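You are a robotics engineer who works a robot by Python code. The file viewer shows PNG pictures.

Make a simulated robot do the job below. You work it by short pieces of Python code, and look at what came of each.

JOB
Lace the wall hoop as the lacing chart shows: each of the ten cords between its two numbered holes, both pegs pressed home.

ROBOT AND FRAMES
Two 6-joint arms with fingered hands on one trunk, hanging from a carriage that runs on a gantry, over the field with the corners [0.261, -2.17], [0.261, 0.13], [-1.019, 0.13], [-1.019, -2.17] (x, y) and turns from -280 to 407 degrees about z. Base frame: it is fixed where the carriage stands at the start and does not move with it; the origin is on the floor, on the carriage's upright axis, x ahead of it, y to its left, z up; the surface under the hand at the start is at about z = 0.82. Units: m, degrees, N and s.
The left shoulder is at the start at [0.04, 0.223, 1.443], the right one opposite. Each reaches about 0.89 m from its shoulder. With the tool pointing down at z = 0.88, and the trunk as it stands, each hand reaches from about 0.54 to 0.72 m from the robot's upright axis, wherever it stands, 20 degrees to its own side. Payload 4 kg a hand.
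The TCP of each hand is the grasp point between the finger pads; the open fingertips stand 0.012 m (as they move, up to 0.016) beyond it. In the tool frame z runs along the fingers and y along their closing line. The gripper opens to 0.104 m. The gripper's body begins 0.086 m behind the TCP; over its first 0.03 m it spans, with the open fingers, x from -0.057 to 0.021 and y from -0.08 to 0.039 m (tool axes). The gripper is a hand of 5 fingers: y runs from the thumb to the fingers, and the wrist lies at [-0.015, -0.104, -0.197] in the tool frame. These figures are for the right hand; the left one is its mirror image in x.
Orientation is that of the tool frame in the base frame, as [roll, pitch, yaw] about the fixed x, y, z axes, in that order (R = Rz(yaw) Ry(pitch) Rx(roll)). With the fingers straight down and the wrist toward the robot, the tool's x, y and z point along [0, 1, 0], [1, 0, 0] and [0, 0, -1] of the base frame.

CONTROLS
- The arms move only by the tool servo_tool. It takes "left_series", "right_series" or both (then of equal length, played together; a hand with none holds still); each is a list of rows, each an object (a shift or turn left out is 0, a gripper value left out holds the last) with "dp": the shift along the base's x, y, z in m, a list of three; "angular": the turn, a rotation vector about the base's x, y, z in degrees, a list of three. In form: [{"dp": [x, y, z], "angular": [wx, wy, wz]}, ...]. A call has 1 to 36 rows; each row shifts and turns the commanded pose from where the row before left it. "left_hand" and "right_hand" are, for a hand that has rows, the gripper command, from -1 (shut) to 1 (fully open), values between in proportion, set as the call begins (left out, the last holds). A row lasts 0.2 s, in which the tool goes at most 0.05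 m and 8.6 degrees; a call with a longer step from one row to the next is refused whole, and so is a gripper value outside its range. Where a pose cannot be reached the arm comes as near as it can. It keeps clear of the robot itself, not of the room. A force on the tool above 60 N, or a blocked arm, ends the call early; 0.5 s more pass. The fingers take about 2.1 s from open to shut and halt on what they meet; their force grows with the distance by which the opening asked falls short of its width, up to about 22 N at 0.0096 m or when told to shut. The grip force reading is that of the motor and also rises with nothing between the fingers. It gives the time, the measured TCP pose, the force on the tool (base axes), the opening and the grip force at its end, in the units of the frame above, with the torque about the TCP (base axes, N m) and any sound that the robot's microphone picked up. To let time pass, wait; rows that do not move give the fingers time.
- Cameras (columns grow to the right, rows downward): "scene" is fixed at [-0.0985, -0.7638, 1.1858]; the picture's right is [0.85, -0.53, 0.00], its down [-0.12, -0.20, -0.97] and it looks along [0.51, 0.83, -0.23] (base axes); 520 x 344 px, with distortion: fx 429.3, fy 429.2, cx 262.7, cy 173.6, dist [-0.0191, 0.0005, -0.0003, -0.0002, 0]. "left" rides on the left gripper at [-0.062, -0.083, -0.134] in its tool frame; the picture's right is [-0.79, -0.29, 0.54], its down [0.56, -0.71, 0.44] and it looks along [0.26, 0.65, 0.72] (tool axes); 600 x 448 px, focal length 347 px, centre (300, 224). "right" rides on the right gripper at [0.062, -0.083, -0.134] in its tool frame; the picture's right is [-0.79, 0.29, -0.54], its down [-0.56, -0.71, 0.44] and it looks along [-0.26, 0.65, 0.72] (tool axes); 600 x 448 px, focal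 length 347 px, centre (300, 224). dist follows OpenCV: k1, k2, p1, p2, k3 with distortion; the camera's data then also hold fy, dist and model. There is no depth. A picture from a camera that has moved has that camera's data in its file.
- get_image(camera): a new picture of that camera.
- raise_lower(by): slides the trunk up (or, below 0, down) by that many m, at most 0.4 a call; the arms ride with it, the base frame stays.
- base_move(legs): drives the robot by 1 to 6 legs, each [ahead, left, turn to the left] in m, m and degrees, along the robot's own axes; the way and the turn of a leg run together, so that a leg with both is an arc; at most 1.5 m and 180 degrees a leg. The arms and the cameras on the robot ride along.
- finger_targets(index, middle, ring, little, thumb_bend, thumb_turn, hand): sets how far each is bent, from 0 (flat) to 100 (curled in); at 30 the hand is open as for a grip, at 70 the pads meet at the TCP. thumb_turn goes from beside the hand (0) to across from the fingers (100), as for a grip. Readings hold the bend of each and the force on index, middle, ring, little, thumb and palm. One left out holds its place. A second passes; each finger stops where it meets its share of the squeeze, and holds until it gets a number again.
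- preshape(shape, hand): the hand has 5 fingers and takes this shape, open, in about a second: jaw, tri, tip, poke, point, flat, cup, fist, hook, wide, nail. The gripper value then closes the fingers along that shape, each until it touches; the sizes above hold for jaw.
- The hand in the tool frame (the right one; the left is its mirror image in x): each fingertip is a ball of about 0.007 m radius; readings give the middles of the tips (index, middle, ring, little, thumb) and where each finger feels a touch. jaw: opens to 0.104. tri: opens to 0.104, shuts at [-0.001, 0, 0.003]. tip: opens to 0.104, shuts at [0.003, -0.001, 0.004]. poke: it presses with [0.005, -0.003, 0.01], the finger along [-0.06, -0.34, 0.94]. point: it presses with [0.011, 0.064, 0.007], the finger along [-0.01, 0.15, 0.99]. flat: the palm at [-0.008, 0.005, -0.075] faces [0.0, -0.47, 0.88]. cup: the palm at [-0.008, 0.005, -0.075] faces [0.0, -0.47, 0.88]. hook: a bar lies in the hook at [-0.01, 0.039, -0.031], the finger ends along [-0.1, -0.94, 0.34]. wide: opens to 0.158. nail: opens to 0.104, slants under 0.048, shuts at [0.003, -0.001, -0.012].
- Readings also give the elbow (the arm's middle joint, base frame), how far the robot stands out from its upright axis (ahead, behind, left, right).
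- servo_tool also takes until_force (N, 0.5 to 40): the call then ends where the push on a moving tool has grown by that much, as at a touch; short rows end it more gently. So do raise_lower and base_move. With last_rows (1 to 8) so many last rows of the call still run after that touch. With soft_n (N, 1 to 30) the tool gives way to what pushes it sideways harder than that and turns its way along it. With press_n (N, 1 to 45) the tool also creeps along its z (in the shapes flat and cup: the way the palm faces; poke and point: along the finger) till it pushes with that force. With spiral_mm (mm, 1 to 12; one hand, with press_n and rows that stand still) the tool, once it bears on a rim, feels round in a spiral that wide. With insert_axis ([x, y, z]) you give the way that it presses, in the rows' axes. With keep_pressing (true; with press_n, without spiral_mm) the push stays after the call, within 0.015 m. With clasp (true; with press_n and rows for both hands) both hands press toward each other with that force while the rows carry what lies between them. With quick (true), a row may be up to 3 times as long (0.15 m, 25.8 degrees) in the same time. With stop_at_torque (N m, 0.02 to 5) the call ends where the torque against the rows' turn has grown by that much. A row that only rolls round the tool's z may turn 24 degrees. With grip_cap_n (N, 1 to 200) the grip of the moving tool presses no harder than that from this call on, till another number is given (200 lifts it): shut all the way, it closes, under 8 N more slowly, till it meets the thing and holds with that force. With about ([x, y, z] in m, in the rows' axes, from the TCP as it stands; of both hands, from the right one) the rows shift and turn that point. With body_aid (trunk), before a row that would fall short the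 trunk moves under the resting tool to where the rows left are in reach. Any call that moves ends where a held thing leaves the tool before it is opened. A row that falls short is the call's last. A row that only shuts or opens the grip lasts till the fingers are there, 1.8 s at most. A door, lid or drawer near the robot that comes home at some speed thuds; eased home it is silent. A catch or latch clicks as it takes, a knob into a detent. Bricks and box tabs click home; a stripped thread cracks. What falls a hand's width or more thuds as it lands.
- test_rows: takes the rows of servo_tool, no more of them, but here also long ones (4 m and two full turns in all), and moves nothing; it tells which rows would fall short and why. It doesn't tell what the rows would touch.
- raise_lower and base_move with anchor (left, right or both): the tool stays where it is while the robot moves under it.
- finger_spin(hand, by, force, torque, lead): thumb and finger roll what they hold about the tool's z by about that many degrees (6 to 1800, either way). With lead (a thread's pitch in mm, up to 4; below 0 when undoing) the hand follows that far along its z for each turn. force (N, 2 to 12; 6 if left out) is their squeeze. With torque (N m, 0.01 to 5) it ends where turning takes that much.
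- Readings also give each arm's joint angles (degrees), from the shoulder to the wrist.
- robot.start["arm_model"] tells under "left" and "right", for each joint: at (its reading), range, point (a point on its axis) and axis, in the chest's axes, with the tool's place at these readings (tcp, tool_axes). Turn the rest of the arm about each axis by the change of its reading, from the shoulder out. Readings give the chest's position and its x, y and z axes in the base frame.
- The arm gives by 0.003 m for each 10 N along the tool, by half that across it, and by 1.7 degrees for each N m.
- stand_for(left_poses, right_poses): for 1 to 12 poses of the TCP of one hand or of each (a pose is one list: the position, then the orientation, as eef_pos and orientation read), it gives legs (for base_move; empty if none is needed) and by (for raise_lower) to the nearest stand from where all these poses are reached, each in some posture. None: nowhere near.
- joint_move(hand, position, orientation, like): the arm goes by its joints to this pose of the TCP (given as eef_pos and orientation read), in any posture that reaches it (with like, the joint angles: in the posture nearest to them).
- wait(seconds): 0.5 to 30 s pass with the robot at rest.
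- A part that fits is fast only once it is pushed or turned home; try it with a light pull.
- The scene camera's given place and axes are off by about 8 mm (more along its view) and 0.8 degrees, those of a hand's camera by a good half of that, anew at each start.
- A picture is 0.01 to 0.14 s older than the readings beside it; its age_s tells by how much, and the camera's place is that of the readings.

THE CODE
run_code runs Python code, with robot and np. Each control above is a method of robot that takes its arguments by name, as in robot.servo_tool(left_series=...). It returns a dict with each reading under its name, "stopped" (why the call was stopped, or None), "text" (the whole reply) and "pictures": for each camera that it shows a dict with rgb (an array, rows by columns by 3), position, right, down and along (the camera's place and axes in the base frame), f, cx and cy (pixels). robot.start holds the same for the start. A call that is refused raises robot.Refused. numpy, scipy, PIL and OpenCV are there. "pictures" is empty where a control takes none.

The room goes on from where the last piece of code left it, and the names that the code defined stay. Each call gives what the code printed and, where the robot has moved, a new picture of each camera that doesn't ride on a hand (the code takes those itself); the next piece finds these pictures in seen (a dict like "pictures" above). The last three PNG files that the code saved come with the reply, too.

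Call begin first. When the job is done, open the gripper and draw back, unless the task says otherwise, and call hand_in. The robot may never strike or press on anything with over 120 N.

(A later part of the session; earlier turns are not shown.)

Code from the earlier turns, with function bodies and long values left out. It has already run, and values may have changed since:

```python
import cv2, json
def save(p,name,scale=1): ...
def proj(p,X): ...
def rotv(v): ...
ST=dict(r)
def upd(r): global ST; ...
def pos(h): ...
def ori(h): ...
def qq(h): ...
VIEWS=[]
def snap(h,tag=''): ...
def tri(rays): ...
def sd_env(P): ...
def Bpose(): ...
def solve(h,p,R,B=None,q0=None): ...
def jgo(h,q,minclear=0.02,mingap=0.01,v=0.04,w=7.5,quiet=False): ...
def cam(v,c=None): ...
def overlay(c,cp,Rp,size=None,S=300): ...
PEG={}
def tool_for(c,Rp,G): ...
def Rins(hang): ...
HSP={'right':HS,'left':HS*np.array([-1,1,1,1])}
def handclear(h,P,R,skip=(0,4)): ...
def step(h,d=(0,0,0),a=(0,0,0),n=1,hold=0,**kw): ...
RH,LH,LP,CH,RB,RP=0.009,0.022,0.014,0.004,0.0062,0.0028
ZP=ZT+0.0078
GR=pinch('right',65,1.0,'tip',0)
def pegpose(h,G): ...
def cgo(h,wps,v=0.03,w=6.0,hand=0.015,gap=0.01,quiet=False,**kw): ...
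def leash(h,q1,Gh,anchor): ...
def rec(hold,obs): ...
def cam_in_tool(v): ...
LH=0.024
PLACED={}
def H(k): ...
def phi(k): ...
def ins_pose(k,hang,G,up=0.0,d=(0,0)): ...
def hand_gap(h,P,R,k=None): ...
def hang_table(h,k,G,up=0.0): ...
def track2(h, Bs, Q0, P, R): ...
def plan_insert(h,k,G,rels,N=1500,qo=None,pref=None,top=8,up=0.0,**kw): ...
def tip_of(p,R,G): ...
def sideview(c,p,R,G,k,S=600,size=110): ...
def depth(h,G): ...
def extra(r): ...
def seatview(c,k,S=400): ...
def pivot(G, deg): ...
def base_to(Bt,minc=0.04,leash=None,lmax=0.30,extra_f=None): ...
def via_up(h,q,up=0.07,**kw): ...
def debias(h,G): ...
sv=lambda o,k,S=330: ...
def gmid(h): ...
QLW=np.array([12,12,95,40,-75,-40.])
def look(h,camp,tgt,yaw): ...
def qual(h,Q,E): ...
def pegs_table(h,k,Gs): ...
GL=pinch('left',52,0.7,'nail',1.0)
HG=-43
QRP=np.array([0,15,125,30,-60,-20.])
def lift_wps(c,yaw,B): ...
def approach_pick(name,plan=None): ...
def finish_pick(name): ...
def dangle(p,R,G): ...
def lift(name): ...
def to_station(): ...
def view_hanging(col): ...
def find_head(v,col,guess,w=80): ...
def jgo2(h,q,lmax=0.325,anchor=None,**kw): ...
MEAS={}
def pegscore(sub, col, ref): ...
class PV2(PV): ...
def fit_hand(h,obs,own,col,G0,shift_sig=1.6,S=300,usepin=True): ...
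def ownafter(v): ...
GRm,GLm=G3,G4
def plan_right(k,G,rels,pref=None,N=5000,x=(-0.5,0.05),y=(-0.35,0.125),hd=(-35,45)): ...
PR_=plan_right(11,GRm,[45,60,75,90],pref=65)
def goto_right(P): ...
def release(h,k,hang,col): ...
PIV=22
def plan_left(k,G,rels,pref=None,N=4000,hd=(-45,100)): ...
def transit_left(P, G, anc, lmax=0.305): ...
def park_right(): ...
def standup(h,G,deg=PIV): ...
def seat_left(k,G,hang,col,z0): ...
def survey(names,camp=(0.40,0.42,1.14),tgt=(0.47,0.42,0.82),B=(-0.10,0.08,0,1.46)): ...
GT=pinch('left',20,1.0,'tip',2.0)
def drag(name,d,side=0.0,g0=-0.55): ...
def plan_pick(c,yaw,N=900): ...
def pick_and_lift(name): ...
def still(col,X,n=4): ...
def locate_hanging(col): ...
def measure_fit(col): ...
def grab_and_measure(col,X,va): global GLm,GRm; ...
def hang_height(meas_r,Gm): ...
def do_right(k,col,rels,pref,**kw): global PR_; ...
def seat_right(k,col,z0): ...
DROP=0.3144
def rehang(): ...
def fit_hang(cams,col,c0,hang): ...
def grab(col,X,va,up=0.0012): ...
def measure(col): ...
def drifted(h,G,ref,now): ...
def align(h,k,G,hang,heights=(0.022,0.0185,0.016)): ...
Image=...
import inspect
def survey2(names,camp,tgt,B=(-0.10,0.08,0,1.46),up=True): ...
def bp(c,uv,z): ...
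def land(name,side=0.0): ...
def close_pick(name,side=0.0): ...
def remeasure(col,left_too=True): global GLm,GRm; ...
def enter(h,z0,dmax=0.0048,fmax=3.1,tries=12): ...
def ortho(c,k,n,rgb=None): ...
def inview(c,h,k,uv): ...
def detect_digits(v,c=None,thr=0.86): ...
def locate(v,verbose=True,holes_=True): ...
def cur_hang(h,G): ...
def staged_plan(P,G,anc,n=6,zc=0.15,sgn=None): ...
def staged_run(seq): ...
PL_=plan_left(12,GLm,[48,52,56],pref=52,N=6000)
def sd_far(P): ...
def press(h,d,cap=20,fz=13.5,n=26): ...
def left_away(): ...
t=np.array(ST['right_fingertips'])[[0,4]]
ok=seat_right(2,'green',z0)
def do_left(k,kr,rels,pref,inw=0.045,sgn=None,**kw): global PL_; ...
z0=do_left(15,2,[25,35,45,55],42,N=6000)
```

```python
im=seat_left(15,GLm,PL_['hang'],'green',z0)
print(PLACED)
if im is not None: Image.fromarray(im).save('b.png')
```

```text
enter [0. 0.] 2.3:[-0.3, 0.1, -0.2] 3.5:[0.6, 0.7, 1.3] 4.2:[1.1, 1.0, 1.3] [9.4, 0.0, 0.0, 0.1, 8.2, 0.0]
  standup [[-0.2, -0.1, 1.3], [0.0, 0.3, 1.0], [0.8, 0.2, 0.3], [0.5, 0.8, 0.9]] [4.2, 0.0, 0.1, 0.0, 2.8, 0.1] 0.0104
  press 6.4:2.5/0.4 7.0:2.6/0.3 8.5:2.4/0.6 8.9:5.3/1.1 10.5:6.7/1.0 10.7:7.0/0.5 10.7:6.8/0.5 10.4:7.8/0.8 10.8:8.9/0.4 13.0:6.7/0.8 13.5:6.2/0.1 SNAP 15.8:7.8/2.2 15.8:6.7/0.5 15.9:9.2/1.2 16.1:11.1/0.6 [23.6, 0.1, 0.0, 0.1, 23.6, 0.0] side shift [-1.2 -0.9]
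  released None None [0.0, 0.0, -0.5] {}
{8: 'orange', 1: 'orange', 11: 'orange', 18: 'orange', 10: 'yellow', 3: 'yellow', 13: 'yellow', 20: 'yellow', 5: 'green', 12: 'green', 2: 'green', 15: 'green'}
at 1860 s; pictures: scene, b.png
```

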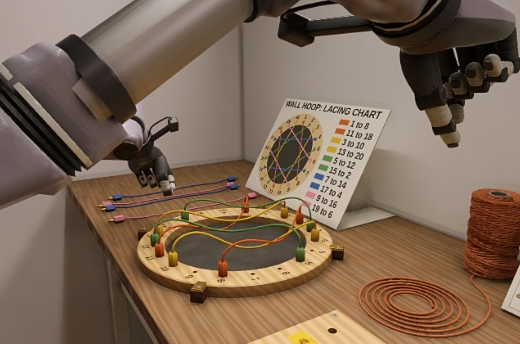

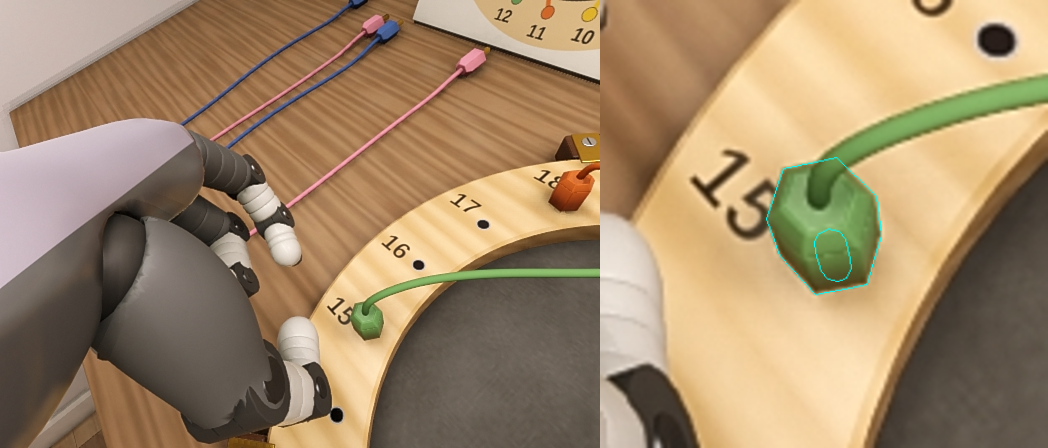

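```python
left_away(); jgo('left',QLW,quiet=True)
pick_and_lift('blue2F')
X,va=locate_hanging('blue')
v=snap('right'); Image.fromarray(np.hstack([v['rgb'],overlay(cam(v),X,Rins(HG),S=448)])).save('b.png')
```

```text
lowest tcp on the way 0.983
pick stand [-0.039  0.102 -1.471  1.424] 0.95 0.99 hand [0.0516, 0.0418, 0.0118]
base [-0.037  0.104 -1.49   1.426] clear 0.116
blue2F [0.5184 0.4416] -1.2 6.6 moved mm [1.6 0.5]
down [[0.5179, 0.4205, 0.827], [0.5184, 0.4629, 0.8297]] [1.1, 0.1, 0.0, 0.1, 0.1, 0.0] ['left_touch: [[-0.0106, 0.0152, -0.0048], -, -, -, -]']
t 1885.3 w 0.0129 gf 2.7 ff [2.0, 0.0, 0.1, 0.0, 2.1, 0.0] F [-0.6, -0.2, -0.1] [-0.0073  0.0108 -0.0123] [ 0.0001 -0.0154 -0.013 ] ['left_touch: [[-0.0051, 0.0048, -0.0124], -, -, -, [-0.0023, -0.0108, -0.0124]]'] None
t 1900.1 w 0.0105 gf 8.8 ff [8.4, 0.0, 0.0, 0.0, 8.5, 0.0] F [0.0, -0.5, 0.9] [-0.0061  0.0097 -0.012 ] [ 0.0003 -0.0155 -0.0129] ['left_touch: [[-0.0043, 0.0064, -0.0106], -, -, -, [-0.0036, -0.0102, -0.0096]]'] None
base [-0.171 -0.03  -0.029  1.531] clear 0.064
hanging clear 0.105 0.95
left jgo None q [  63.   -15.1   70.3   25.4 -106.     2.5] dq 0.8 t 1913.2
base [-0.327 -0.031  0.063  1.529] clear 0.149
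t 1915.0 w 0.0105 gf 9.2 ff [8.5, 0.0, 0.0, 0.1, 8.6, 0.0] F [1.1, 0.2, 0.1] [-0.0061  0.0097 -0.012 ] [ 0.0003 -0.0155 -0.0129] ['left_touch: [[-0.0037, 0.0059, -0.0103], -, -, -, [-0.0028, -0.0098, -0.0093]]'] None
swing px [0. 0. 1. 0.] at [ 0.2951 -0.0397  1.0978] [0.1, 0.1]
at 1934 s; pictures: scene, a.png, b.png
```

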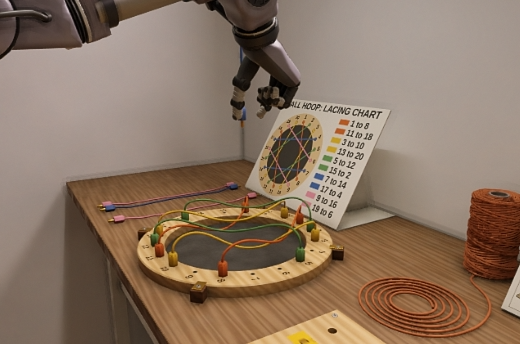

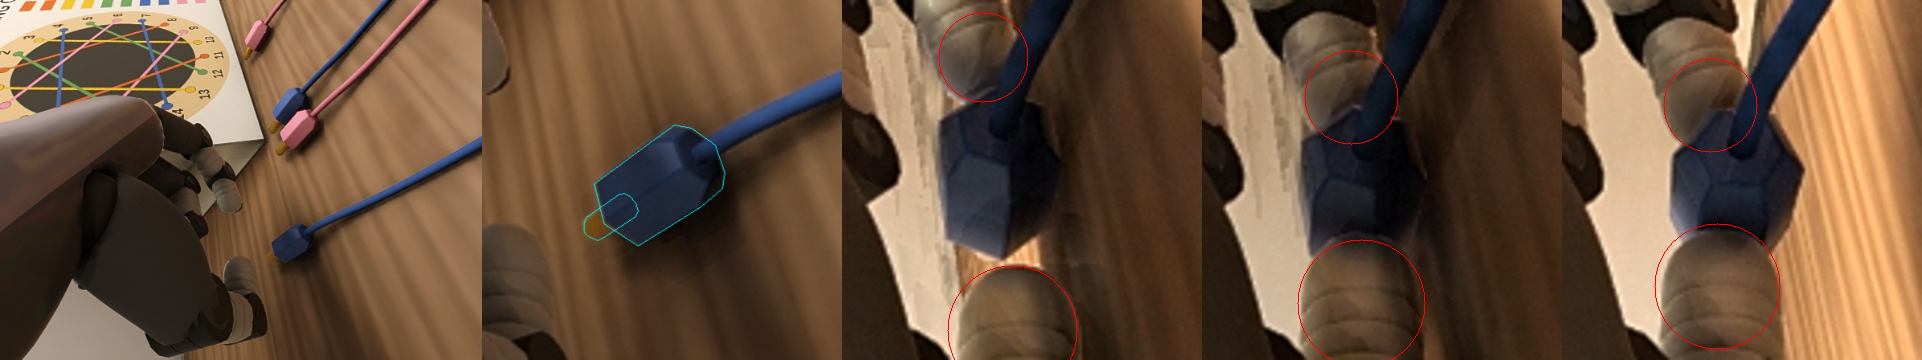

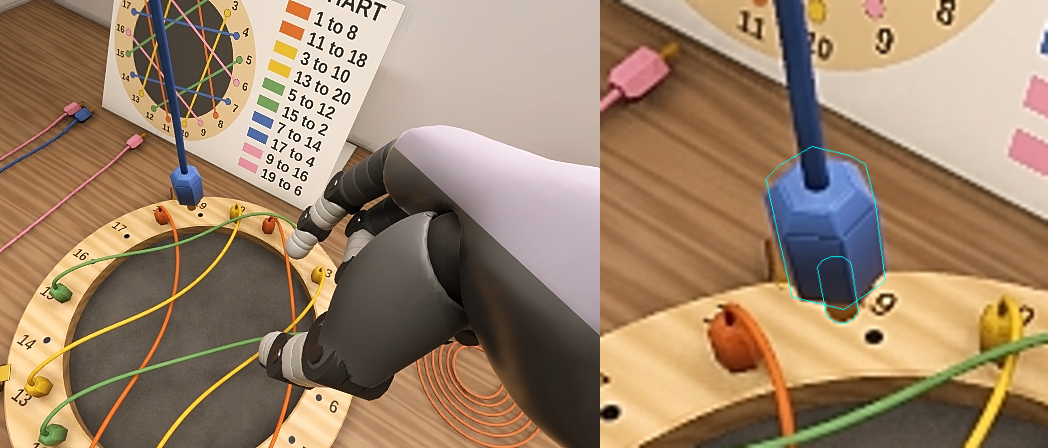

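```python
zN=0.5*(pegpose('left',GL)[0][2]-DROP)+0.5*(1.0885+Bpose()[3]-1.529); print(zN)
va=snap('right'); pa,Ra,ca,n=locate(va)
d=X-ca['position']; X1=ca['position']+d*(zN+0.003-ca['position'][2])/d[2]
P,R=tool_for(X1,Rins(HG),GR); cgo('right',[(P-0.055*R[:,2]+0.012*Rins(HG)[:,2],R)],quiet=True); upd(robot.wait(seconds=1)); vb=snap('right'); pb,Rb,cb,n=locate(vb)
ray_=[]
for c in (ca,cb):
    c_,R_,sc=fit_hang([c],'blue',X1,HG); print(c_,sc); ray_.append((c['position'],(c_-c['position'])/np.linalg.norm(c_-c['position'])))
X2,er=tri(ray_); print(X2,er)
Image.fromarray(np.hstack([overlay(c,X2,R_,S=400) for c in (ca,cb)])).save('a.png')
```

```text
1.0899036182353585
locate right [14, 17, 19] [] med px 0.17 vs reading mm [-0.6 -0.2 -0.4]
locate right [4, 14, 16, 17, 19] [] med px 0.18 vs reading mm [-1.1 -0.5  0.8]
[ 0.2974 -0.0368  1.0929] 11.524585098449567
[ 0.2953 -0.038   1.0929] 10.220432479716706
[ 0.2948 -0.0393  1.0971] [0.04, 0.04]
at 1937 s; pictures: scene, a.png
```

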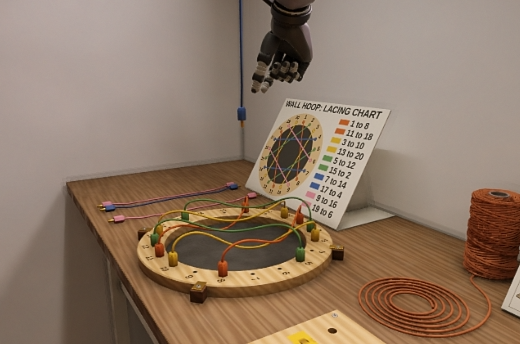

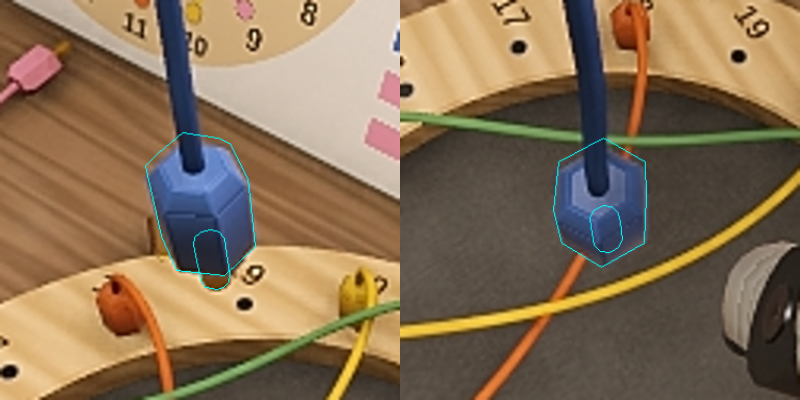

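```python
idx=[v['i'] for v in VIEWS if v['h']=='right' and 1.10<v['tp'][2]<1.17 and v['tp'][0]>0.25 and abs(v['tp'][1]+0.04)<0.12 and v['i']>150]
print([(i,VIEWS[i]['tp'].round(3).tolist()) for i in idx])
def two_view(va,vb,col,X1):
    ray_=[]
    for v in (va,vb):
        c=locate(v,False)[2]; c_,R_,sc=fit_hang([c],col,X1,HG); ray_.append((c['position'],(c_-c['position'])/np.linalg.norm(c_-c['position'])))
    return tri(ray_)
```

```text
[(152, [0.267, -0.133, 1.103]), (153, [0.267, -0.133, 1.103]), (155, [0.267, -0.133, 1.103]), (157, [0.267, -0.133, 1.103]), (159, [0.326, -0.059, 1.141]), (193, [0.267, -0.131, 1.105]), (194, [0.267, -0.131, 1.105]), (196, [0.267, -0.131, 1.105]), (198, [0.267, -0.131, 1.105]), (200, [0.329, -0.063, 1.14]), (205, [0.252, 0.017, 1.122]), (239, [0.266, -0.132, 1.106]), (240, [0.266, -0.132, 1.106]), (242, [0.266, -0.132, 1.106]), (244, [0.266, -0.132, 1.106]), (246, [0.266, -0.132, 1.106]), (247, [0.316, -0.063, 1.141]), (275, [0.268, -0.127, 1.103]), (276, [0.268, -0.127, 1.103]), (278, [0.268, -0.127, 1.103]), (280, [0.268, -0.127, 1.103]), (282, [0.324, -0.061, 1.142]), (287, [0.251, 0.018, 1.124]), (307, [0.265, -0.131, 1.107]), (308, [0.265, -0.131, 1.107]), (310, [0.265, -0.131, 1.107]), (312, [0.265, -0.131, 1.107]), (314, [0.265, -0.131, 1.107]), (315, [0.265, -0.131, 1.107]), (316, [0.328, -0.065, 1.143])]
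at 1937 s; pictures: none, as the robot has not moved
```

```python
for a,b,col,dd in [(198,200,'yellow',-0.3),(246,247,'green',-0.4),(280,282,'green',-2.9)]:
    vb_=VIEWS[b]; X0=vb_['tp']+0.055*vb_['tR'][:,2]-0.012*Rins(HG)[:,2]+vb_['tR']@GR[0]
    Xt,er=two_view(VIEWS[a],vb_,col,X0); zt=np.mean([(VIEWS[j]['tp']+VIEWS[j]['tR']@GR[0])[2] for j in (b+2,b+3,b+4)])-dd/1000
    print(col,Xt,'from grip',round(zt,4))
```

```text
yellow [ 0.2978 -0.0381  1.0926] from grip 1.0903
green [ 0.2861 -0.036   1.0926] from grip 1.0912
green [ 0.2979 -0.0284  1.0853] from grip 1.0935
at 1937 s; pictures: none, as the robot has not moved
```

```python
src=inspect.getsource(grab).replace("print('height',","zN=0.55*(zN+0.0015)+0.45*(X[2]-0.0005); print('height',"); exec(src)
grab_and_measure('blue',X,va)
t=np.array(ST['right_fingertips'])[[0,4]]; print('tips above hoop when home',(LH/2-(t-GRm[0])@GRm[1][:,0]).round(4))
```

```text
height 1.094 seen 1.0978
hang fit [-1.5 -0.2  0. ] 9.8 flat off 21
centre by [ 0.1 -0.8  0.5] flat off 20
t 1945.9 w 0.0066 gf 13.9 ff [15.0, 0.0, 0.0, 0.0, 15.0, 0.0] F [0.36, 0.01, -0.09] [0.0066 0.0114 0.0032] [-0.0023 -0.0116  0.0036] ['right_touch: [[0.0053, 0.0065, 0.0036], -, -, -, [-0.0014, -0.0072, 0.0031]]'] None
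Traceback (most recent call last):
  File "code167", line 2, in <module>
    grab_and_measure('blue',X,va)
    ~~~~~~~~~~~~~~~~^^^^^^^^^^^^^
  File "code101", line 31, in grab_and_measure
    if not(0.009<ST['right_grip_width']<0.0135 and ST['right_finger forces'][0]>4): raise RuntimeError('right grip doubtful')
                                                                                    ^^^^^^^^^^^^^^^^^^^^^^^^^^^^^^^^^^^^^^^^^
RuntimeError: right grip doubtful
at 1946 s; pictures: scene, b.png
```

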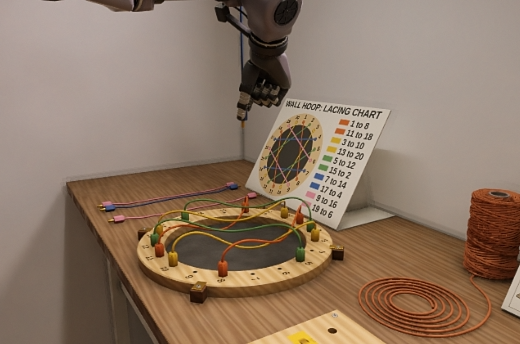

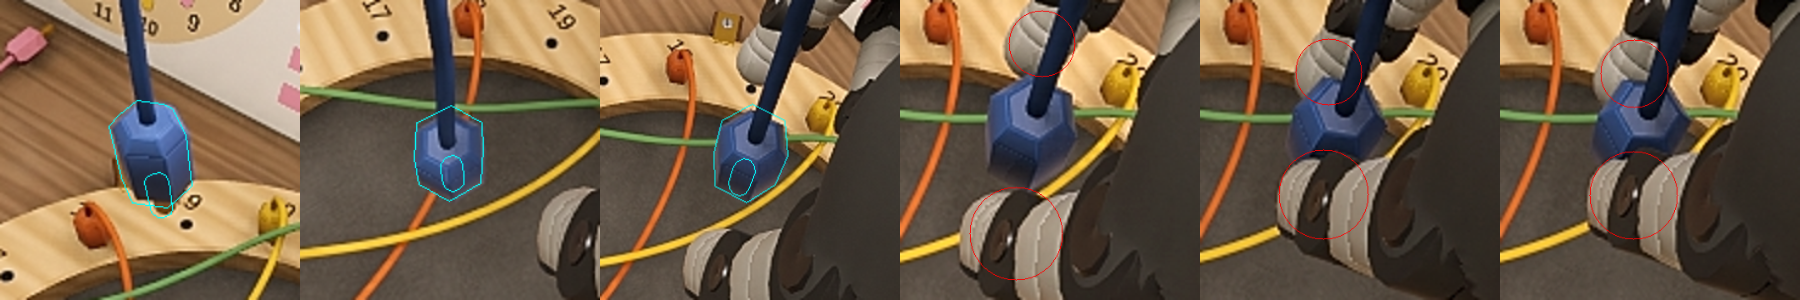

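```python
measure('blue'); GLm,GRm,im2=measure_fit('blue'); Image.fromarray(im2).save('b.png')
t=np.array(ST['right_fingertips'])[[0,4]]; print('tips above hoop when home',(LH/2-(t-GRm[0])@GRm[1][:,0]).round(4))
def grab_and_measure(col,X,va):
    global GLm,GRm
    im=grab(col,X,va); Image.fromarray(im).save('b.png'); t=np.array(ST['right_fingertips'])
    if not(0.0205<np.linalg.norm(t[0]-t[4])<0.028 and ST['right_finger forces'][0]>4): raise RuntimeError('right grip doubtful')
    measure(col); GLm,GRm,im2=measure_fit(col); Image.fromarray(np.vstack([im,im2])).save('b.png')
    t=np.array(ST['right_fingertips'])[[0,4]]; print('tips above hoop when home',(LH/2-(t-GRm[0])@GRm[1][:,0]).round(4))
for r in (0,15,30,45,60): print(r,(np.array(hand_gap('right',*ins_pose(7,phi(7)+r,GRm,0),7))*1000).round())
```

```text
left in hand: d [-0.4  1.1 -3.1] tip [-0.4  1.1 -1.5] tilt [-3.6 -0. ] roll 37 shifts [1.1 2.5 1.5 2.5] score [8.8, 12.1, 4.8]
right in hand: d [-0.3  0.1  1.9] tip [-0.3 -0.   1.9] tilt [-0.1 -0.2] roll 23 shifts [ 2.2  1.1 -3.5 -1.7] score [6.3, 8.9, 3.7]
tips above hoop when home [0.0121 0.0117]
0 [13.  7. 52.]
15 [13. 12. 52.]
30 [13. 19. 58.]
45 [13. 23. 62.]
60 [13. 27. 61.]
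at 1983 s; pictures: scene, b.png
```

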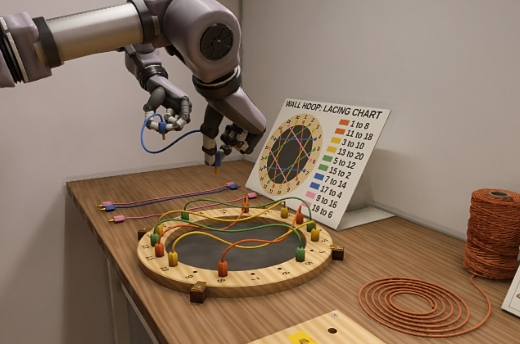

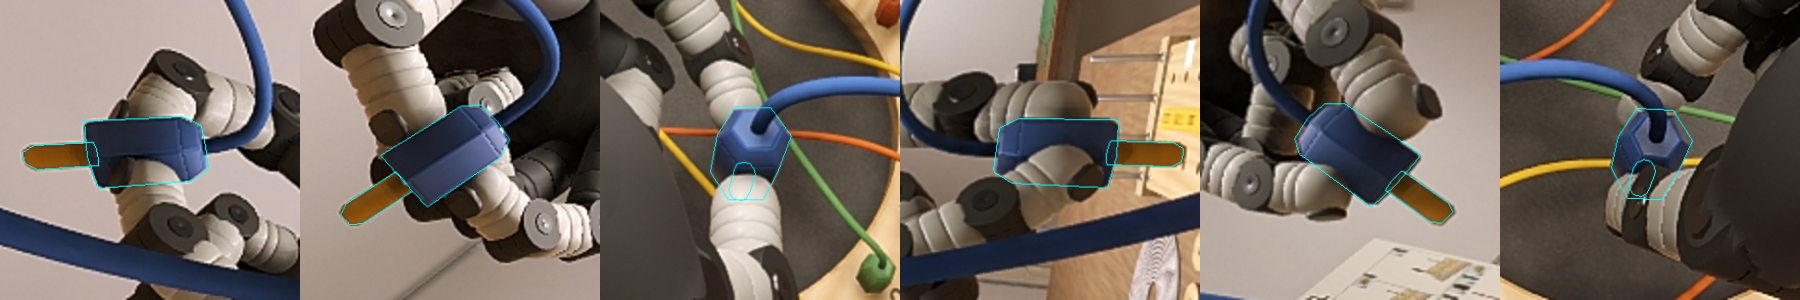

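```python
def hover_right(k,rels,pref,u=0.075,**kw):
    global PR_
    PR_=plan_right(k,GRm,rels,pref=pref,**kw); goto_right(PR_); cgo('right',[ins_pose(k,PR_['hang'],GRm,u)],v=0.015,quiet=True); upd(robot.wait(seconds=0.5))
    vs=[snap('right'),snap('left')]; out=[]
    for v in vs:
        c=locate(v,False)[2]; im=cv2.resize(v['rgb'],None,fx=1.5,fy=1.5,interpolation=cv2.INTER_CUBIC)
        pts=(proj(c,np.array([H(k)+[0,0,z] for z in (0,0.02,0.04,0.06)]))+.5)*1.5-.5
        for p_ in pts: cv2.circle(im,tuple(int(x) for x in p_),3,(0,255,255),1)
        out.append(im)
    Image.fromarray(np.hstack(out)).save('a.png'); return vs
vs=hover_right(7,[30,45,60],45,N=8000)
```

```text
right plan 7 B [-0.317 -0.026 -1.328  1.496] rel 45.0 scores 0.95 1.15 qR [ 28.  -1.  42.  37. -48. -26.] qL [ 19.  -2.  72.  42. -78. -18.] gaps [13. 23. 62.] n 2568
base [-0.317 -0.026 -1.335  1.5  ] clear 0.112
at 1990 s; pictures: scene, a.png
```

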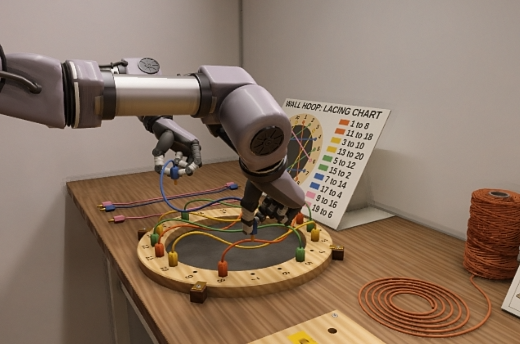

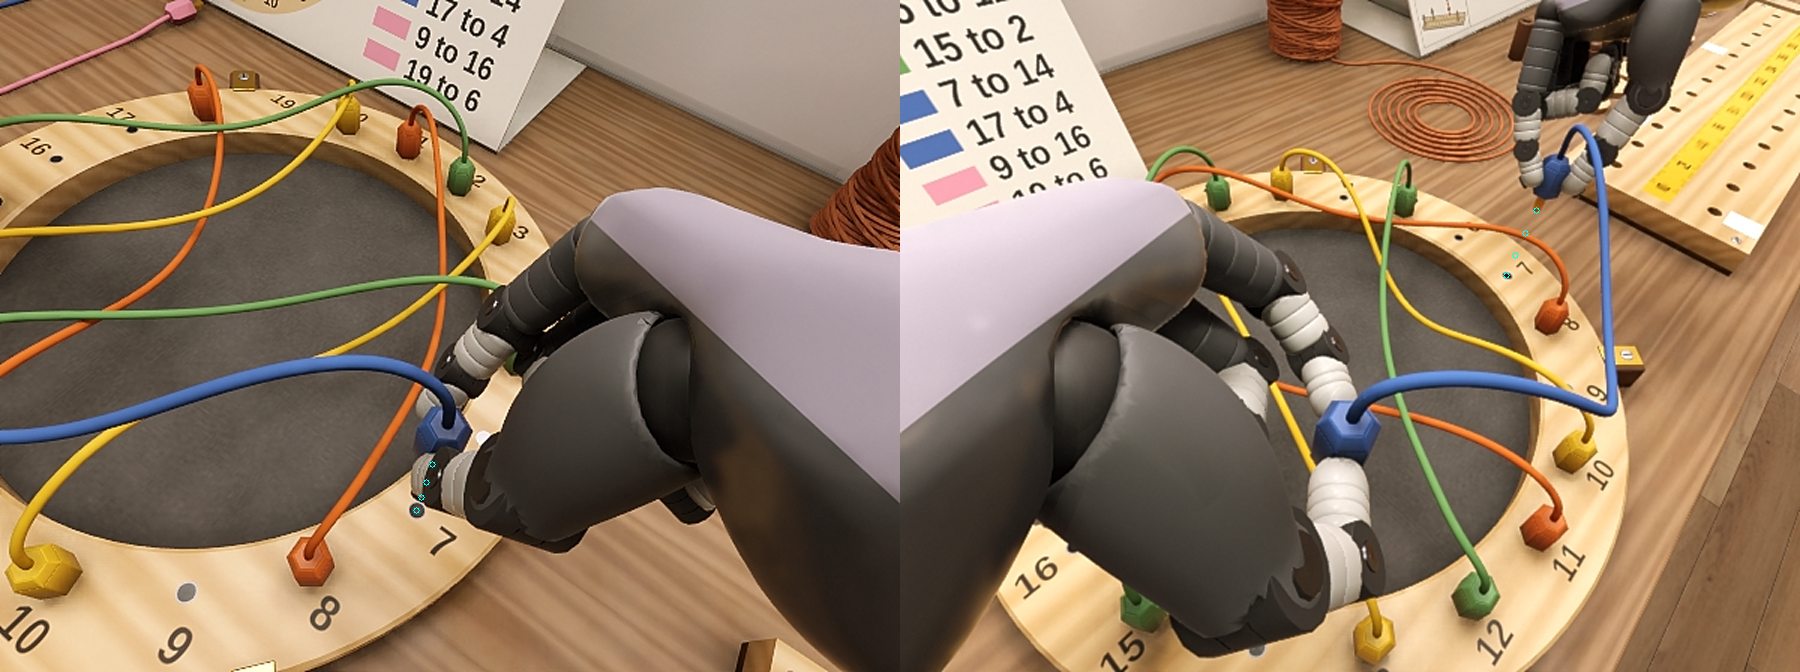

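```python
def align_right(k):
    own,cc,z0=align('right',k,GRm,PR_['hang']); Image.fromarray(np.hstack([own['rgb'],snap('left')['rgb']])).save('a.png'); print(ST['right_finger forces'],ST['right_contact_force']); return z0
z0=align_right(7)
```

```text
drift px [-0.2 -1.5] ncc 0.86 side mm 0.73 pivot deg -0.3
  tip over hole 7 [0.8 2.  7.4] marks 5 reading [0.3 1.5 6.7]
  tip over hole 7 [ 0.5 -0.1  5.4] marks 5 reading [ 0.8 -0.6  5. ]
  tip over hole 7 [-0.1  0.1  1.7] marks 7 reading [-0.7  0.   1.5]
[15.4, 0.0, 0.1, 0.0, 15.3, 0.0] [-0.3, -0.1, 0.5]
at 1994 s; pictures: scene, a.png
```

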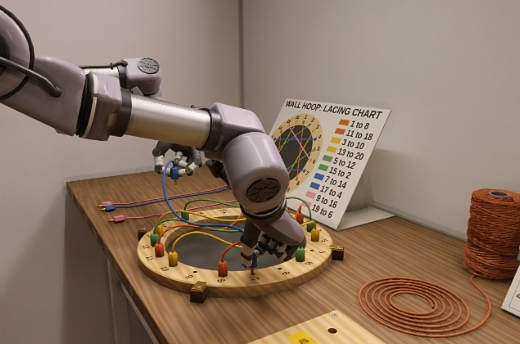

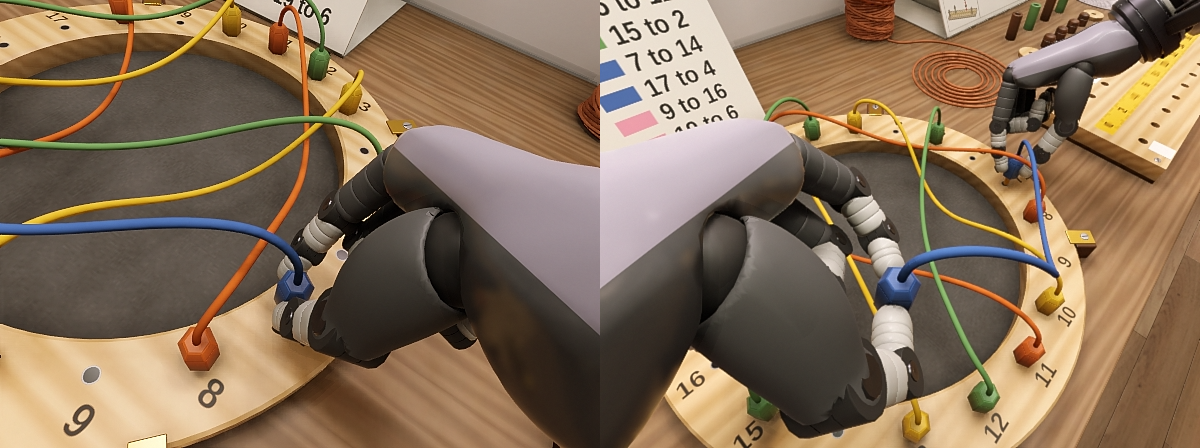

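```python
ok=seat_right(7,'blue',z0); print(ok,PLACED)
```

```text
enter [0. 0.] 2.7:[0.6, 0.2, 0.2] 3.9:[1.4, 0.2, 1.0] 4.8:[1.1, 0.1, 1.6] [16.5, 0.1, 0.1, 0.0, 15.1, 0.0]
  press 5.3:2.0/0.4 8.1:1.8/0.6 9.7:3.5/0.8 10.1:4.1/0.7 9.4:6.1/1.4 9.9:7.1/1.1 9.9:7.4/0.3 12.8:5.8/0.9 15.7:5.8/0.7 SNAP 14.9:6.1/1.0 15.3:6.6/0.7 15.4:7.6/0.8 15.8:10.7/1.7 [21.4, 0.1, 0.0, 0.0, 22.5, 0.1] side shift [-0.7  0.7]
  released None None [-0.7, 0.2, 0.4] {}
True {8: 'orange', 1: 'orange', 11: 'orange', 18: 'orange', 10: 'yellow', 3: 'yellow', 13: 'yellow', 20: 'yellow', 5: 'green', 12: 'green', 2: 'green', 15: 'green', 7: 'blue'}
at 2015 s; pictures: scene, b.png
```

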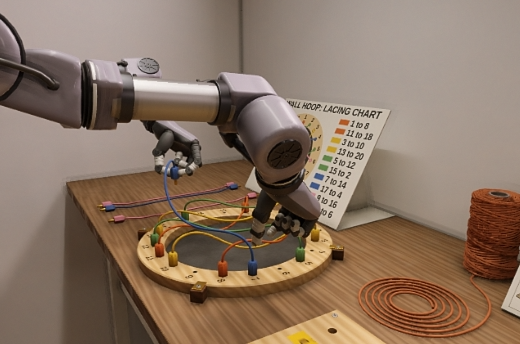

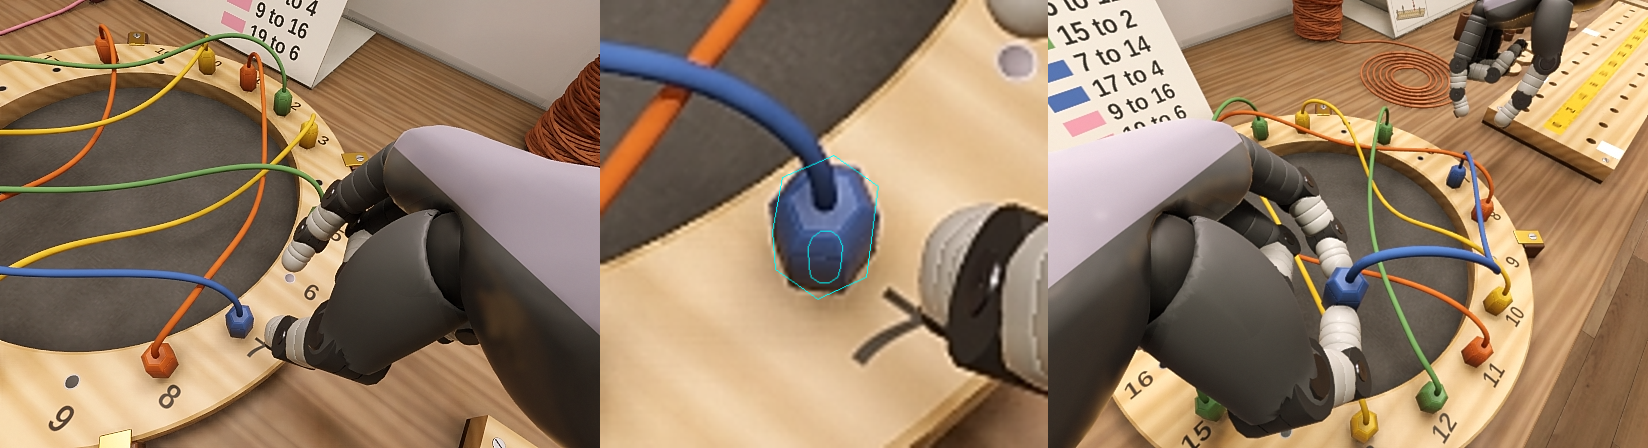

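```python
z0=do_left(14,7,[48,52,56],52,N=6000,sgn=1); print(ST['left_finger forces'],ST['left_contact_force'])
```

```text
left plan 14 B [ -0.372  -0.129 -20.398   1.438] rel 52.0 score 0.98 q [ -1.   1.  70. -52. -61. 154.] [  8.   2.  67. -37. -78. 132.] gaps [ -7.   4. 291.]
transit margin 0.005 xtaz
  drift px [0.7 1. ] ncc 0.77 side mm 0.45 pivot deg -0.4
  tip over hole 14 [0.1 0.5 7.9] marks 3 reading [ 0.9 -0.3  7.7]
  tip over hole 14 [-1.1 -0.9  4.4] marks 2 reading [-0.6 -2.1  4.3]
  tip over hole 14 [0.3 1.1 2.2] marks 2 reading [1.1 0.7 2.6]
[8.2, 0.1, 0.0, 0.0, 8.2, 0.0] [-0.7, -0.1, -0.7]
at 2035 s; pictures: scene, a.png
```

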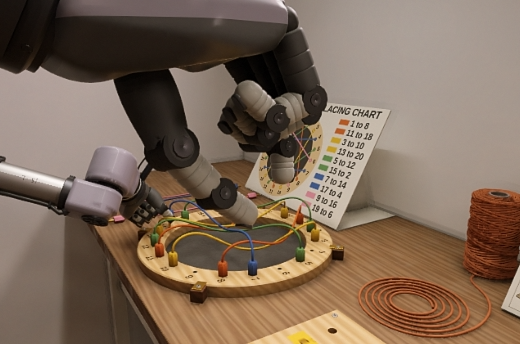

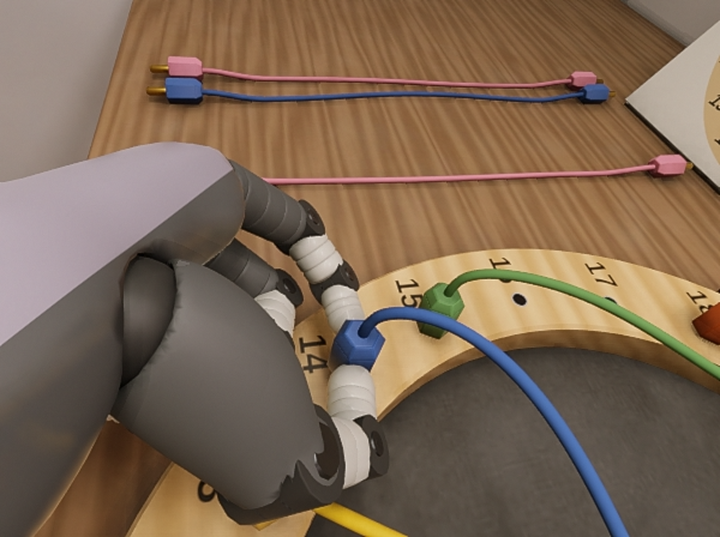

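```python
Hs=HSP['left']; print(Hs.round(4)[:12]); print(ST['left_fingertips'])
for tilt in (0,4,8):
  for dep in (-0.002,0.002,0.0045):
    P,R=ins_pose(14,PL_['hang'],GLm,LP-dep); tip=tip_of(P,R,GLm); ax=(R@GLm[1])[:,1]; Rr=rotv(-ax*tilt); P=tip+Rr@(P-tip); R=Rr@R
    W=P+Hs[:,:3]@R.T; d=sd_env(W)-Hs[:,3]; d[[0,4]]=9; j=d.argmin()
    print(tilt,dep,j,(d[j]*1000).round(1),W[j].round(4),'peg gap',(hand_gap('left',P,R,14)[1]*1000).round(1))
```

```text
[[-0.007   0.0147 -0.012   0.007 ]
 [-0.008   0.03   -0.019   0.008 ]
 [-0.01    0.043  -0.038   0.01  ]
 [-0.011   0.037  -0.072   0.014 ]
 [-0.     -0.017  -0.0126  0.0085]
 [-0.     -0.038  -0.017   0.0095]
 [-0.     -0.044  -0.046   0.013 ]
 [-0.002  -0.035  -0.08    0.02  ]
 [ 0.01    0.024  -0.024   0.01  ]
 [ 0.029   0.023  -0.028   0.01  ]
 [ 0.048   0.02   -0.042   0.009 ]
 [ 0.01    0.     -0.032   0.009 ]]
[[-0.0061, 0.0097, -0.012], [0.01, -0.0023, -0.0584], [0.0269, -0.0048, -0.0651], [0.0433, -0.0073, -0.0709], [-0.0014, -0.0154, -0.0131]]
0 -0.002 10 -0.3 [0.1267 0.1148 0.8558] peg gap 10.5
0 0.002 10 -4.3 [0.1267 0.1148 0.8518] peg gap 6.5
0 0.0045 10 -6.8 [0.1267 0.1148 0.8493] peg gap 4.1
4 -0.002 9 3.1 [0.1509 0.1197 0.8602] peg gap 12.6
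4 0.002 9 -0.9 [0.1509 0.1197 0.8562] peg gap 8.8
4 0.0045 9 -3.4 [0.1509 0.1197 0.8537] peg gap 6.4
8 -0.002 9 5.8 [0.1521 0.1197 0.8629] peg gap 13.6
8 0.002 9 1.8 [0.1521 0.1197 0.8589] peg gap 11.3
8 0.0045 9 -0.7 [0.1521 0.1197 0.8564] peg gap 9.0
at 2035 s; pictures: none, as the robot has not moved
```

```python
def lean(h,k,G,tilt):
    v=snap(h); p,R,cc,n=locate(v,False); ax=(ori(h)@G[1])[:,1]
    step(h,[0,0,0.001],-tilt*ax,n=3,hold=2,about=(tip_of(pos(h),ori(h),G)-pos(h)).tolist())
    Gd=drifted(h,G,MEAS[h[0]][2],snap(h))
    for i in range(2):
        v=snap(h); p,R,cc,n=locate(v,False); e=tip_of(p,R,Gd)-H(k); print('  leaned tip',(e*1000).round(1),n)
        if i==0 or np.linalg.norm(e[:2])>0.0006: step(h,[-0.8*e[0],-0.8*e[1],0.002-e[2] if i==0 else 0],hold=2)
    return e[2]
def standup(h,G,deg=PIV,tilt=0):
    ax=(ori(h)@G[1])[:,1]; gm=gmid(h); r=step(h,hold=1,**{h+'_hand':-1},grip_cap_n=6); log=[]; F=np.array(r[h+'_mean force'] if h+'_mean force' in r else [0,0,0.])
    a=-(ori(h)@G[1])[:,0]; L=np.linalg.norm(gm-(G[0]+0.026*G[1][:,0])); back_=((rotv(ax*tilt)@a-a)*(L-0.002))[:2]
    for k in range(4):
        lat=np.clip(F[:2]*0.0003,-0.0006,0.0006)*(np.linalg.norm(F[:2])>0.8)+back_/4
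        r=step(h,[lat[0],lat[1],-0.0005],-(deg-tilt)/4*ax,n=2,hold=2,about=(ori(h)@gm).tolist()); F=np.array(r[h+'_mean force']); log.append(F.round(1).tolist())
        if np.linalg.norm(F)>5: raise RuntimeError(f'force while standing up {log}')
    print('  standup',log,r[h+'_finger forces'],r[h+'_grip_width']); return 0.002
z0=lean('left',14,GLm,8)
d,F=enter('left',z0,dmax=0.0037); print(d)
save(snap('left'),'a.png',1.2)
```

```text
drift px [0.8 1. ] ncc 0.75 side mm 0.46 pivot deg -0.4
  leaned tip [ 0.4 -0.4  2.1] 3
  leaned tip [-0.   1.3  1.6] 3
  enter [0. 0.] 1.6:[-0.2, 0.2, -0.1] 2.8:[0.2, 0.6, 1.1] 3.7:[0.8, 0.7, 1.5] [8.8, 0.1, 0.1, 0.0, 8.4, 0.1]
0.0037
at 2041 s; pictures: scene, a.png
```

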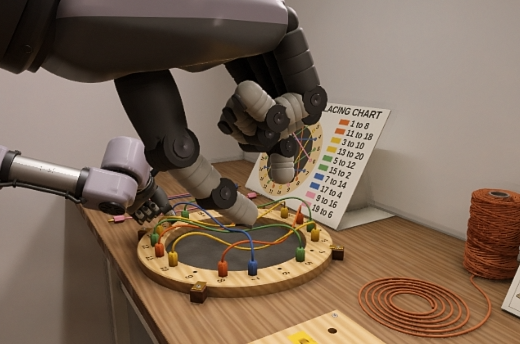

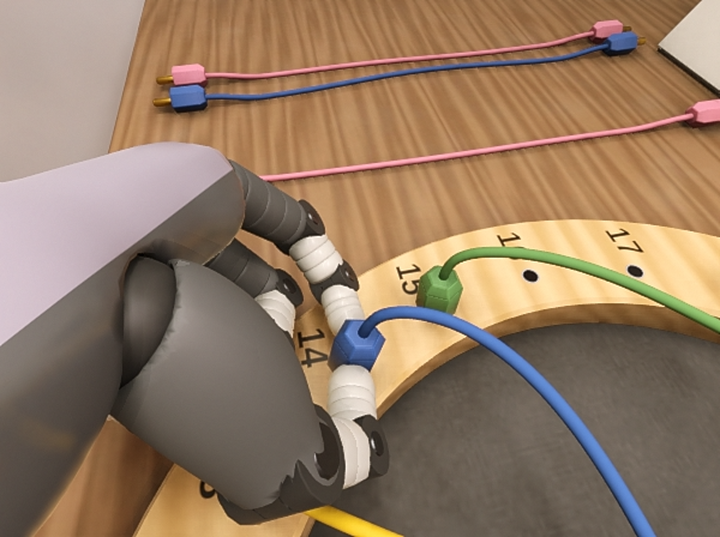

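```python
for pv in (22,26,30): print(pv,(np.array(hand_gap('left',*ins_pose(14,PL_['hang'],pivot(GLm,pv),-0.002),14))*1000).round(1))
pv=22 if hand_gap('left',*ins_pose(14,PL_['hang'],pivot(GLm,22),-0.002),14)[0]>0.0005 else 27
d+=standup('left',GLm,deg=pv,tilt=8)
v=snap('left'); p,R,cc,n=locate(v); Gp=pivot(GLm,pv); print('tip',((tip_of(p,R,Gp)-H(14))*1000).round(1),(R@Gp[1])[:,0].round(3))
ok=press('left',d,cap=24,fz=14)
if ok: Image.fromarray(release('left',14,PL_['hang'],'blue')).save('b.png')
print(PLACED)
```

```text
22 [ -1.7   5.8 290.3]
26 [  1.3   8.  290.3]
30 [  4.1  10.3 290.4]
  standup [[-0.2, 0.3, 0.4], [0.6, 0.9, 0.2], [0.5, 0.4, 0.3], [0.9, 1.1, 0.5]] [4.3, 0.0, 0.0, 0.1, 3.7, 0.0] 0.0088
locate left [16] [] med px 0.09 vs reading mm [-0.6  1.   0.1]
tip [ 0.9 -0.1 -4.6] [ 0.005  0.003 -1.   ]
  press 8.0:2.3/0.1 8.6:2.6/0.2 9.6:2.2/1.2 9.9:4.9/1.3 12.6:4.8/0.3 12.1:6.4/1.9 12.4:6.8/1.2 13.9:7.5/0.5 14.9:7.0/0.6 15.5:5.7/0.7 15.6:5.6/0.8 SNAP 15.9:6.1/0.6 18.9:10.1/3.1 [23.4, 0.0, 0.0, 0.0, 24.0, 0.0] side shift [-1.   0.5]
  released None None [0.1, -0.8, -0.3] {}
{8: 'orange', 1: 'orange', 11: 'orange', 18: 'orange', 10: 'yellow', 3: 'yellow', 13: 'yellow', 20: 'yellow', 5: 'green', 12: 'green', 2: 'green', 15: 'green', 7: 'blue', 14: 'blue'}
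at 2063 s; pictures: scene, b.png
```

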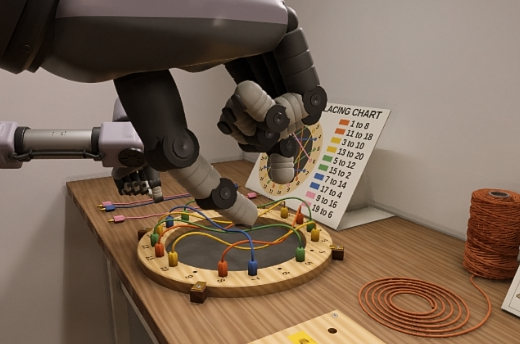

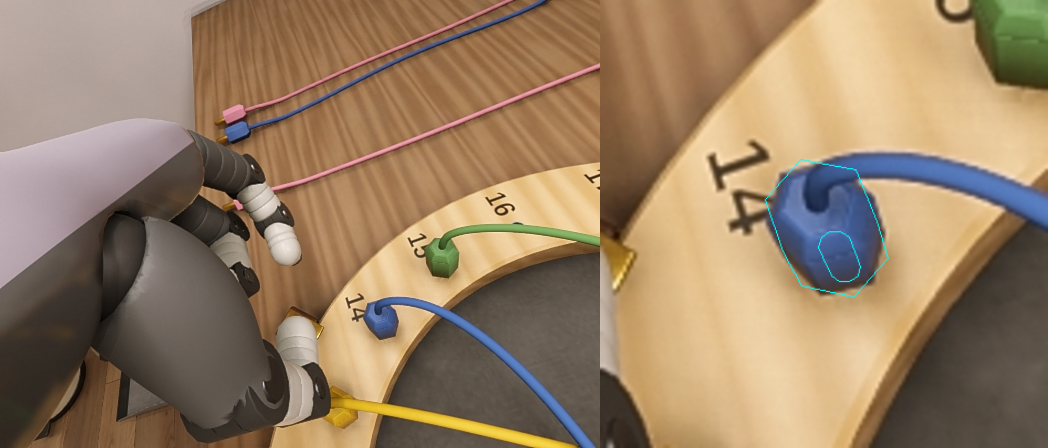

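```python
left_away(); jgo('left',QLW,quiet=True)
xy,yaw=PEG['blue1F']
for d_ in [(0,-0.007),(-0.015,-0.045),(-0.025,-0.045)]:
    print(d_,handclear('left',*tool_for(np.r_[xy+d_,ZP],rotv([0,0,yaw]),GT),skip=(0,1,4,5)),hand_gap('left',*tool_for(np.r_[xy+d_,ZP],rotv([0,0,yaw]),GT))[2].round(4))
im=drag('blue1F',np.array([-0.012,-0.045]),side=-0.0075)
Image.fromarray(im).save('a.png')
```

```text
lowest tcp on the way 0.995
(0, -0.007) (np.float64(0.021), 9) 0.021
(-0.015, -0.045) (np.float64(0.0294), 8) 0.0341
(-0.025, -0.045) (np.float64(0.0294), 8) 0.0428
pick stand [-0.027 -0.067  4.356  1.409] 0.98 1.08 hand [0.0464, 0.0418, 0.0118]
drag path [1.17] [  22.   24.   58.   66.  -70. -109.]
base [-0.027 -0.066  4.623  1.41 ] clear 0.119
blue1F [0.4788 0.3536] 2.8 5.8
down [[0.4807, 0.3281, 0.8279], [0.4768, 0.3656, 0.8297]] [1.9, 0.0, 0.0, 0.0, 0.0, 0.0] ['left_touch: [[-0.0107, 0.019, 0.0123], -, -, -, -]']
t 2091.1 w 0.0137 gf 2.9 ff [2.8, 0.0, 0.0, 0.1, 3.0, 0.0] F [0.03, -0.24, 1.11] [-0.0078  0.0134  0.0042] [ 0.0016 -0.0141  0.0029] ['left_touch: [[-0.0061, 0.008, 0.0054], -, -, -, [-0.0021, -0.0087, 0.0054]]'] None
t 2094.5 w 0.0139 gf 3.2 ff [2.4, 0.1, 0.0, 0.0, 3.2, 0.1] F [-0.1, 1.3, 0.9] [-0.0078  0.0134  0.0042] [ 0.0016 -0.0141  0.0029] ['left_touch: [[-0.0058, 0.0075, 0.0054], -, -, -, [-0.0014, -0.0086, 0.0054]]'] None
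blue1F [0.4659 0.309 ] -0.3 7.0
at 2098 s; pictures: scene, a.png
```

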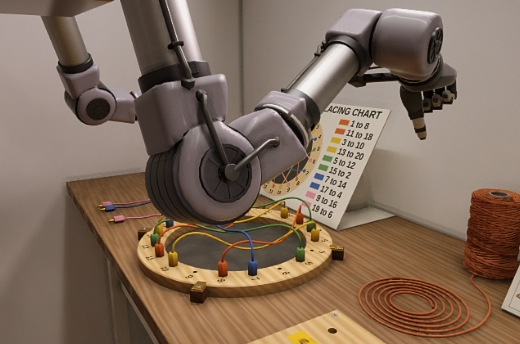

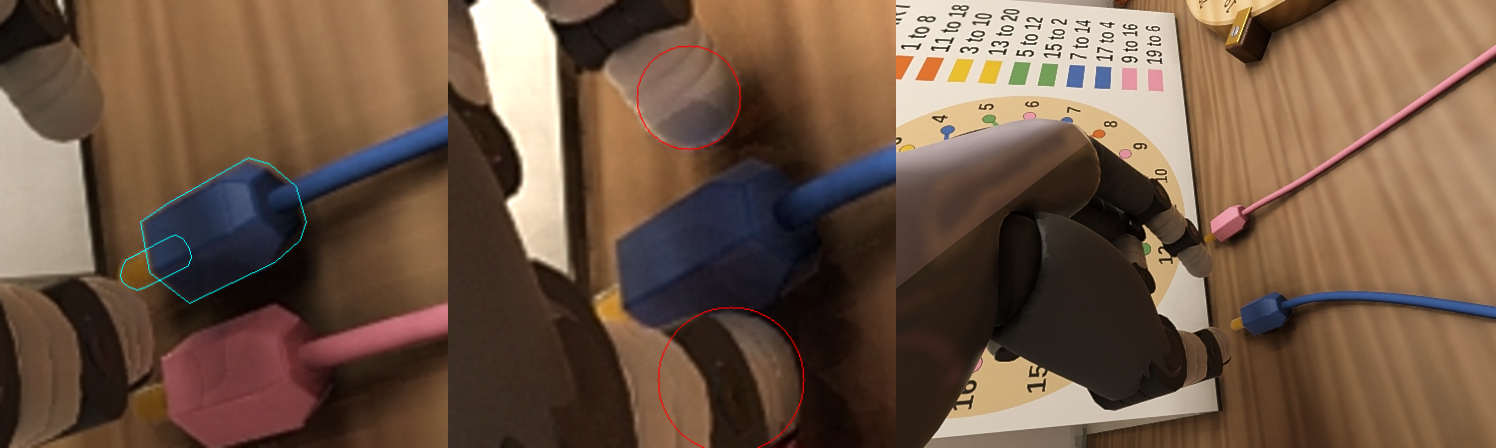

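```python
step('left',[-0.02,0,0.05],n=2)
pick_and_lift('blue1F')
X,va=locate_hanging('blue')
```

```text
pick stand [-0.027 -0.066  4.623  1.41 ] 0.98 1.02 hand [0.0473, 0.0388, 0.0088]
base [-0.027 -0.066  4.623  1.41 ] clear 0.12
blue1F [0.4664 0.3099] -0.9 6.3 moved mm [0.4 0.8]
down [[0.465, 0.2891, 0.8278], [0.465, 0.3313, 0.8286]] [1.2, 0.0, 0.0, 0.1, 0.0, 0.1] ['left_touch: [[-0.0108, 0.0144, -0.0046], -, -, -, -]']
t 2116.4 w 0.0125 gf 2.8 ff [2.2, 0.0, 0.1, 0.0, 2.2, 0.1] F [-0.6, -0.1, 0.1] [-0.0074  0.0107 -0.0118] [-0.0001 -0.0154 -0.0128] ['left_touch: [[-0.0053, 0.0058, -0.012], -, -, -, [-0.0029, -0.0103, -0.0119]]'] None
t 2131.1 w 0.0096 gf 9.4 ff [7.6, 0.1, 0.0, 0.1, 7.8, 0.1] F [-0.1, 0.1, 0.1] [-0.007   0.0094 -0.011 ] [ 0.0001 -0.016  -0.0133] ['left_touch: [[-0.0046, 0.006, -0.0094], -, -, -, [-0.0033, -0.0104, -0.0086]]'] None
base [-0.172 -0.029 -0.011  1.528] clear 0.114
hanging clear 0.104 0.949
left jgo None q [  63.2  -15.    69.8   25.1 -106.     2.3] dq 0.3 t 2144.7
base [-0.33  -0.031 -0.006  1.528] clear 0.149
t 2146.5 w 0.0093 gf 9.3 ff [7.4, 0.1, 0.0, 0.1, 7.5, 0.1] F [0.5, 0.5, -0.3] [-0.0066  0.0103 -0.0119] [ 0.     -0.0155 -0.0131] ['left_touch: [[-0.0038, 0.0042, -0.0096], -, -, -, [-0.0029, -0.0101, -0.01]]'] None
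swing px [0. 0. 0. 0.] at [ 0.291  -0.0392  1.0922] [0.5, 0.5]
at 2165 s; pictures: scene, a.png
```

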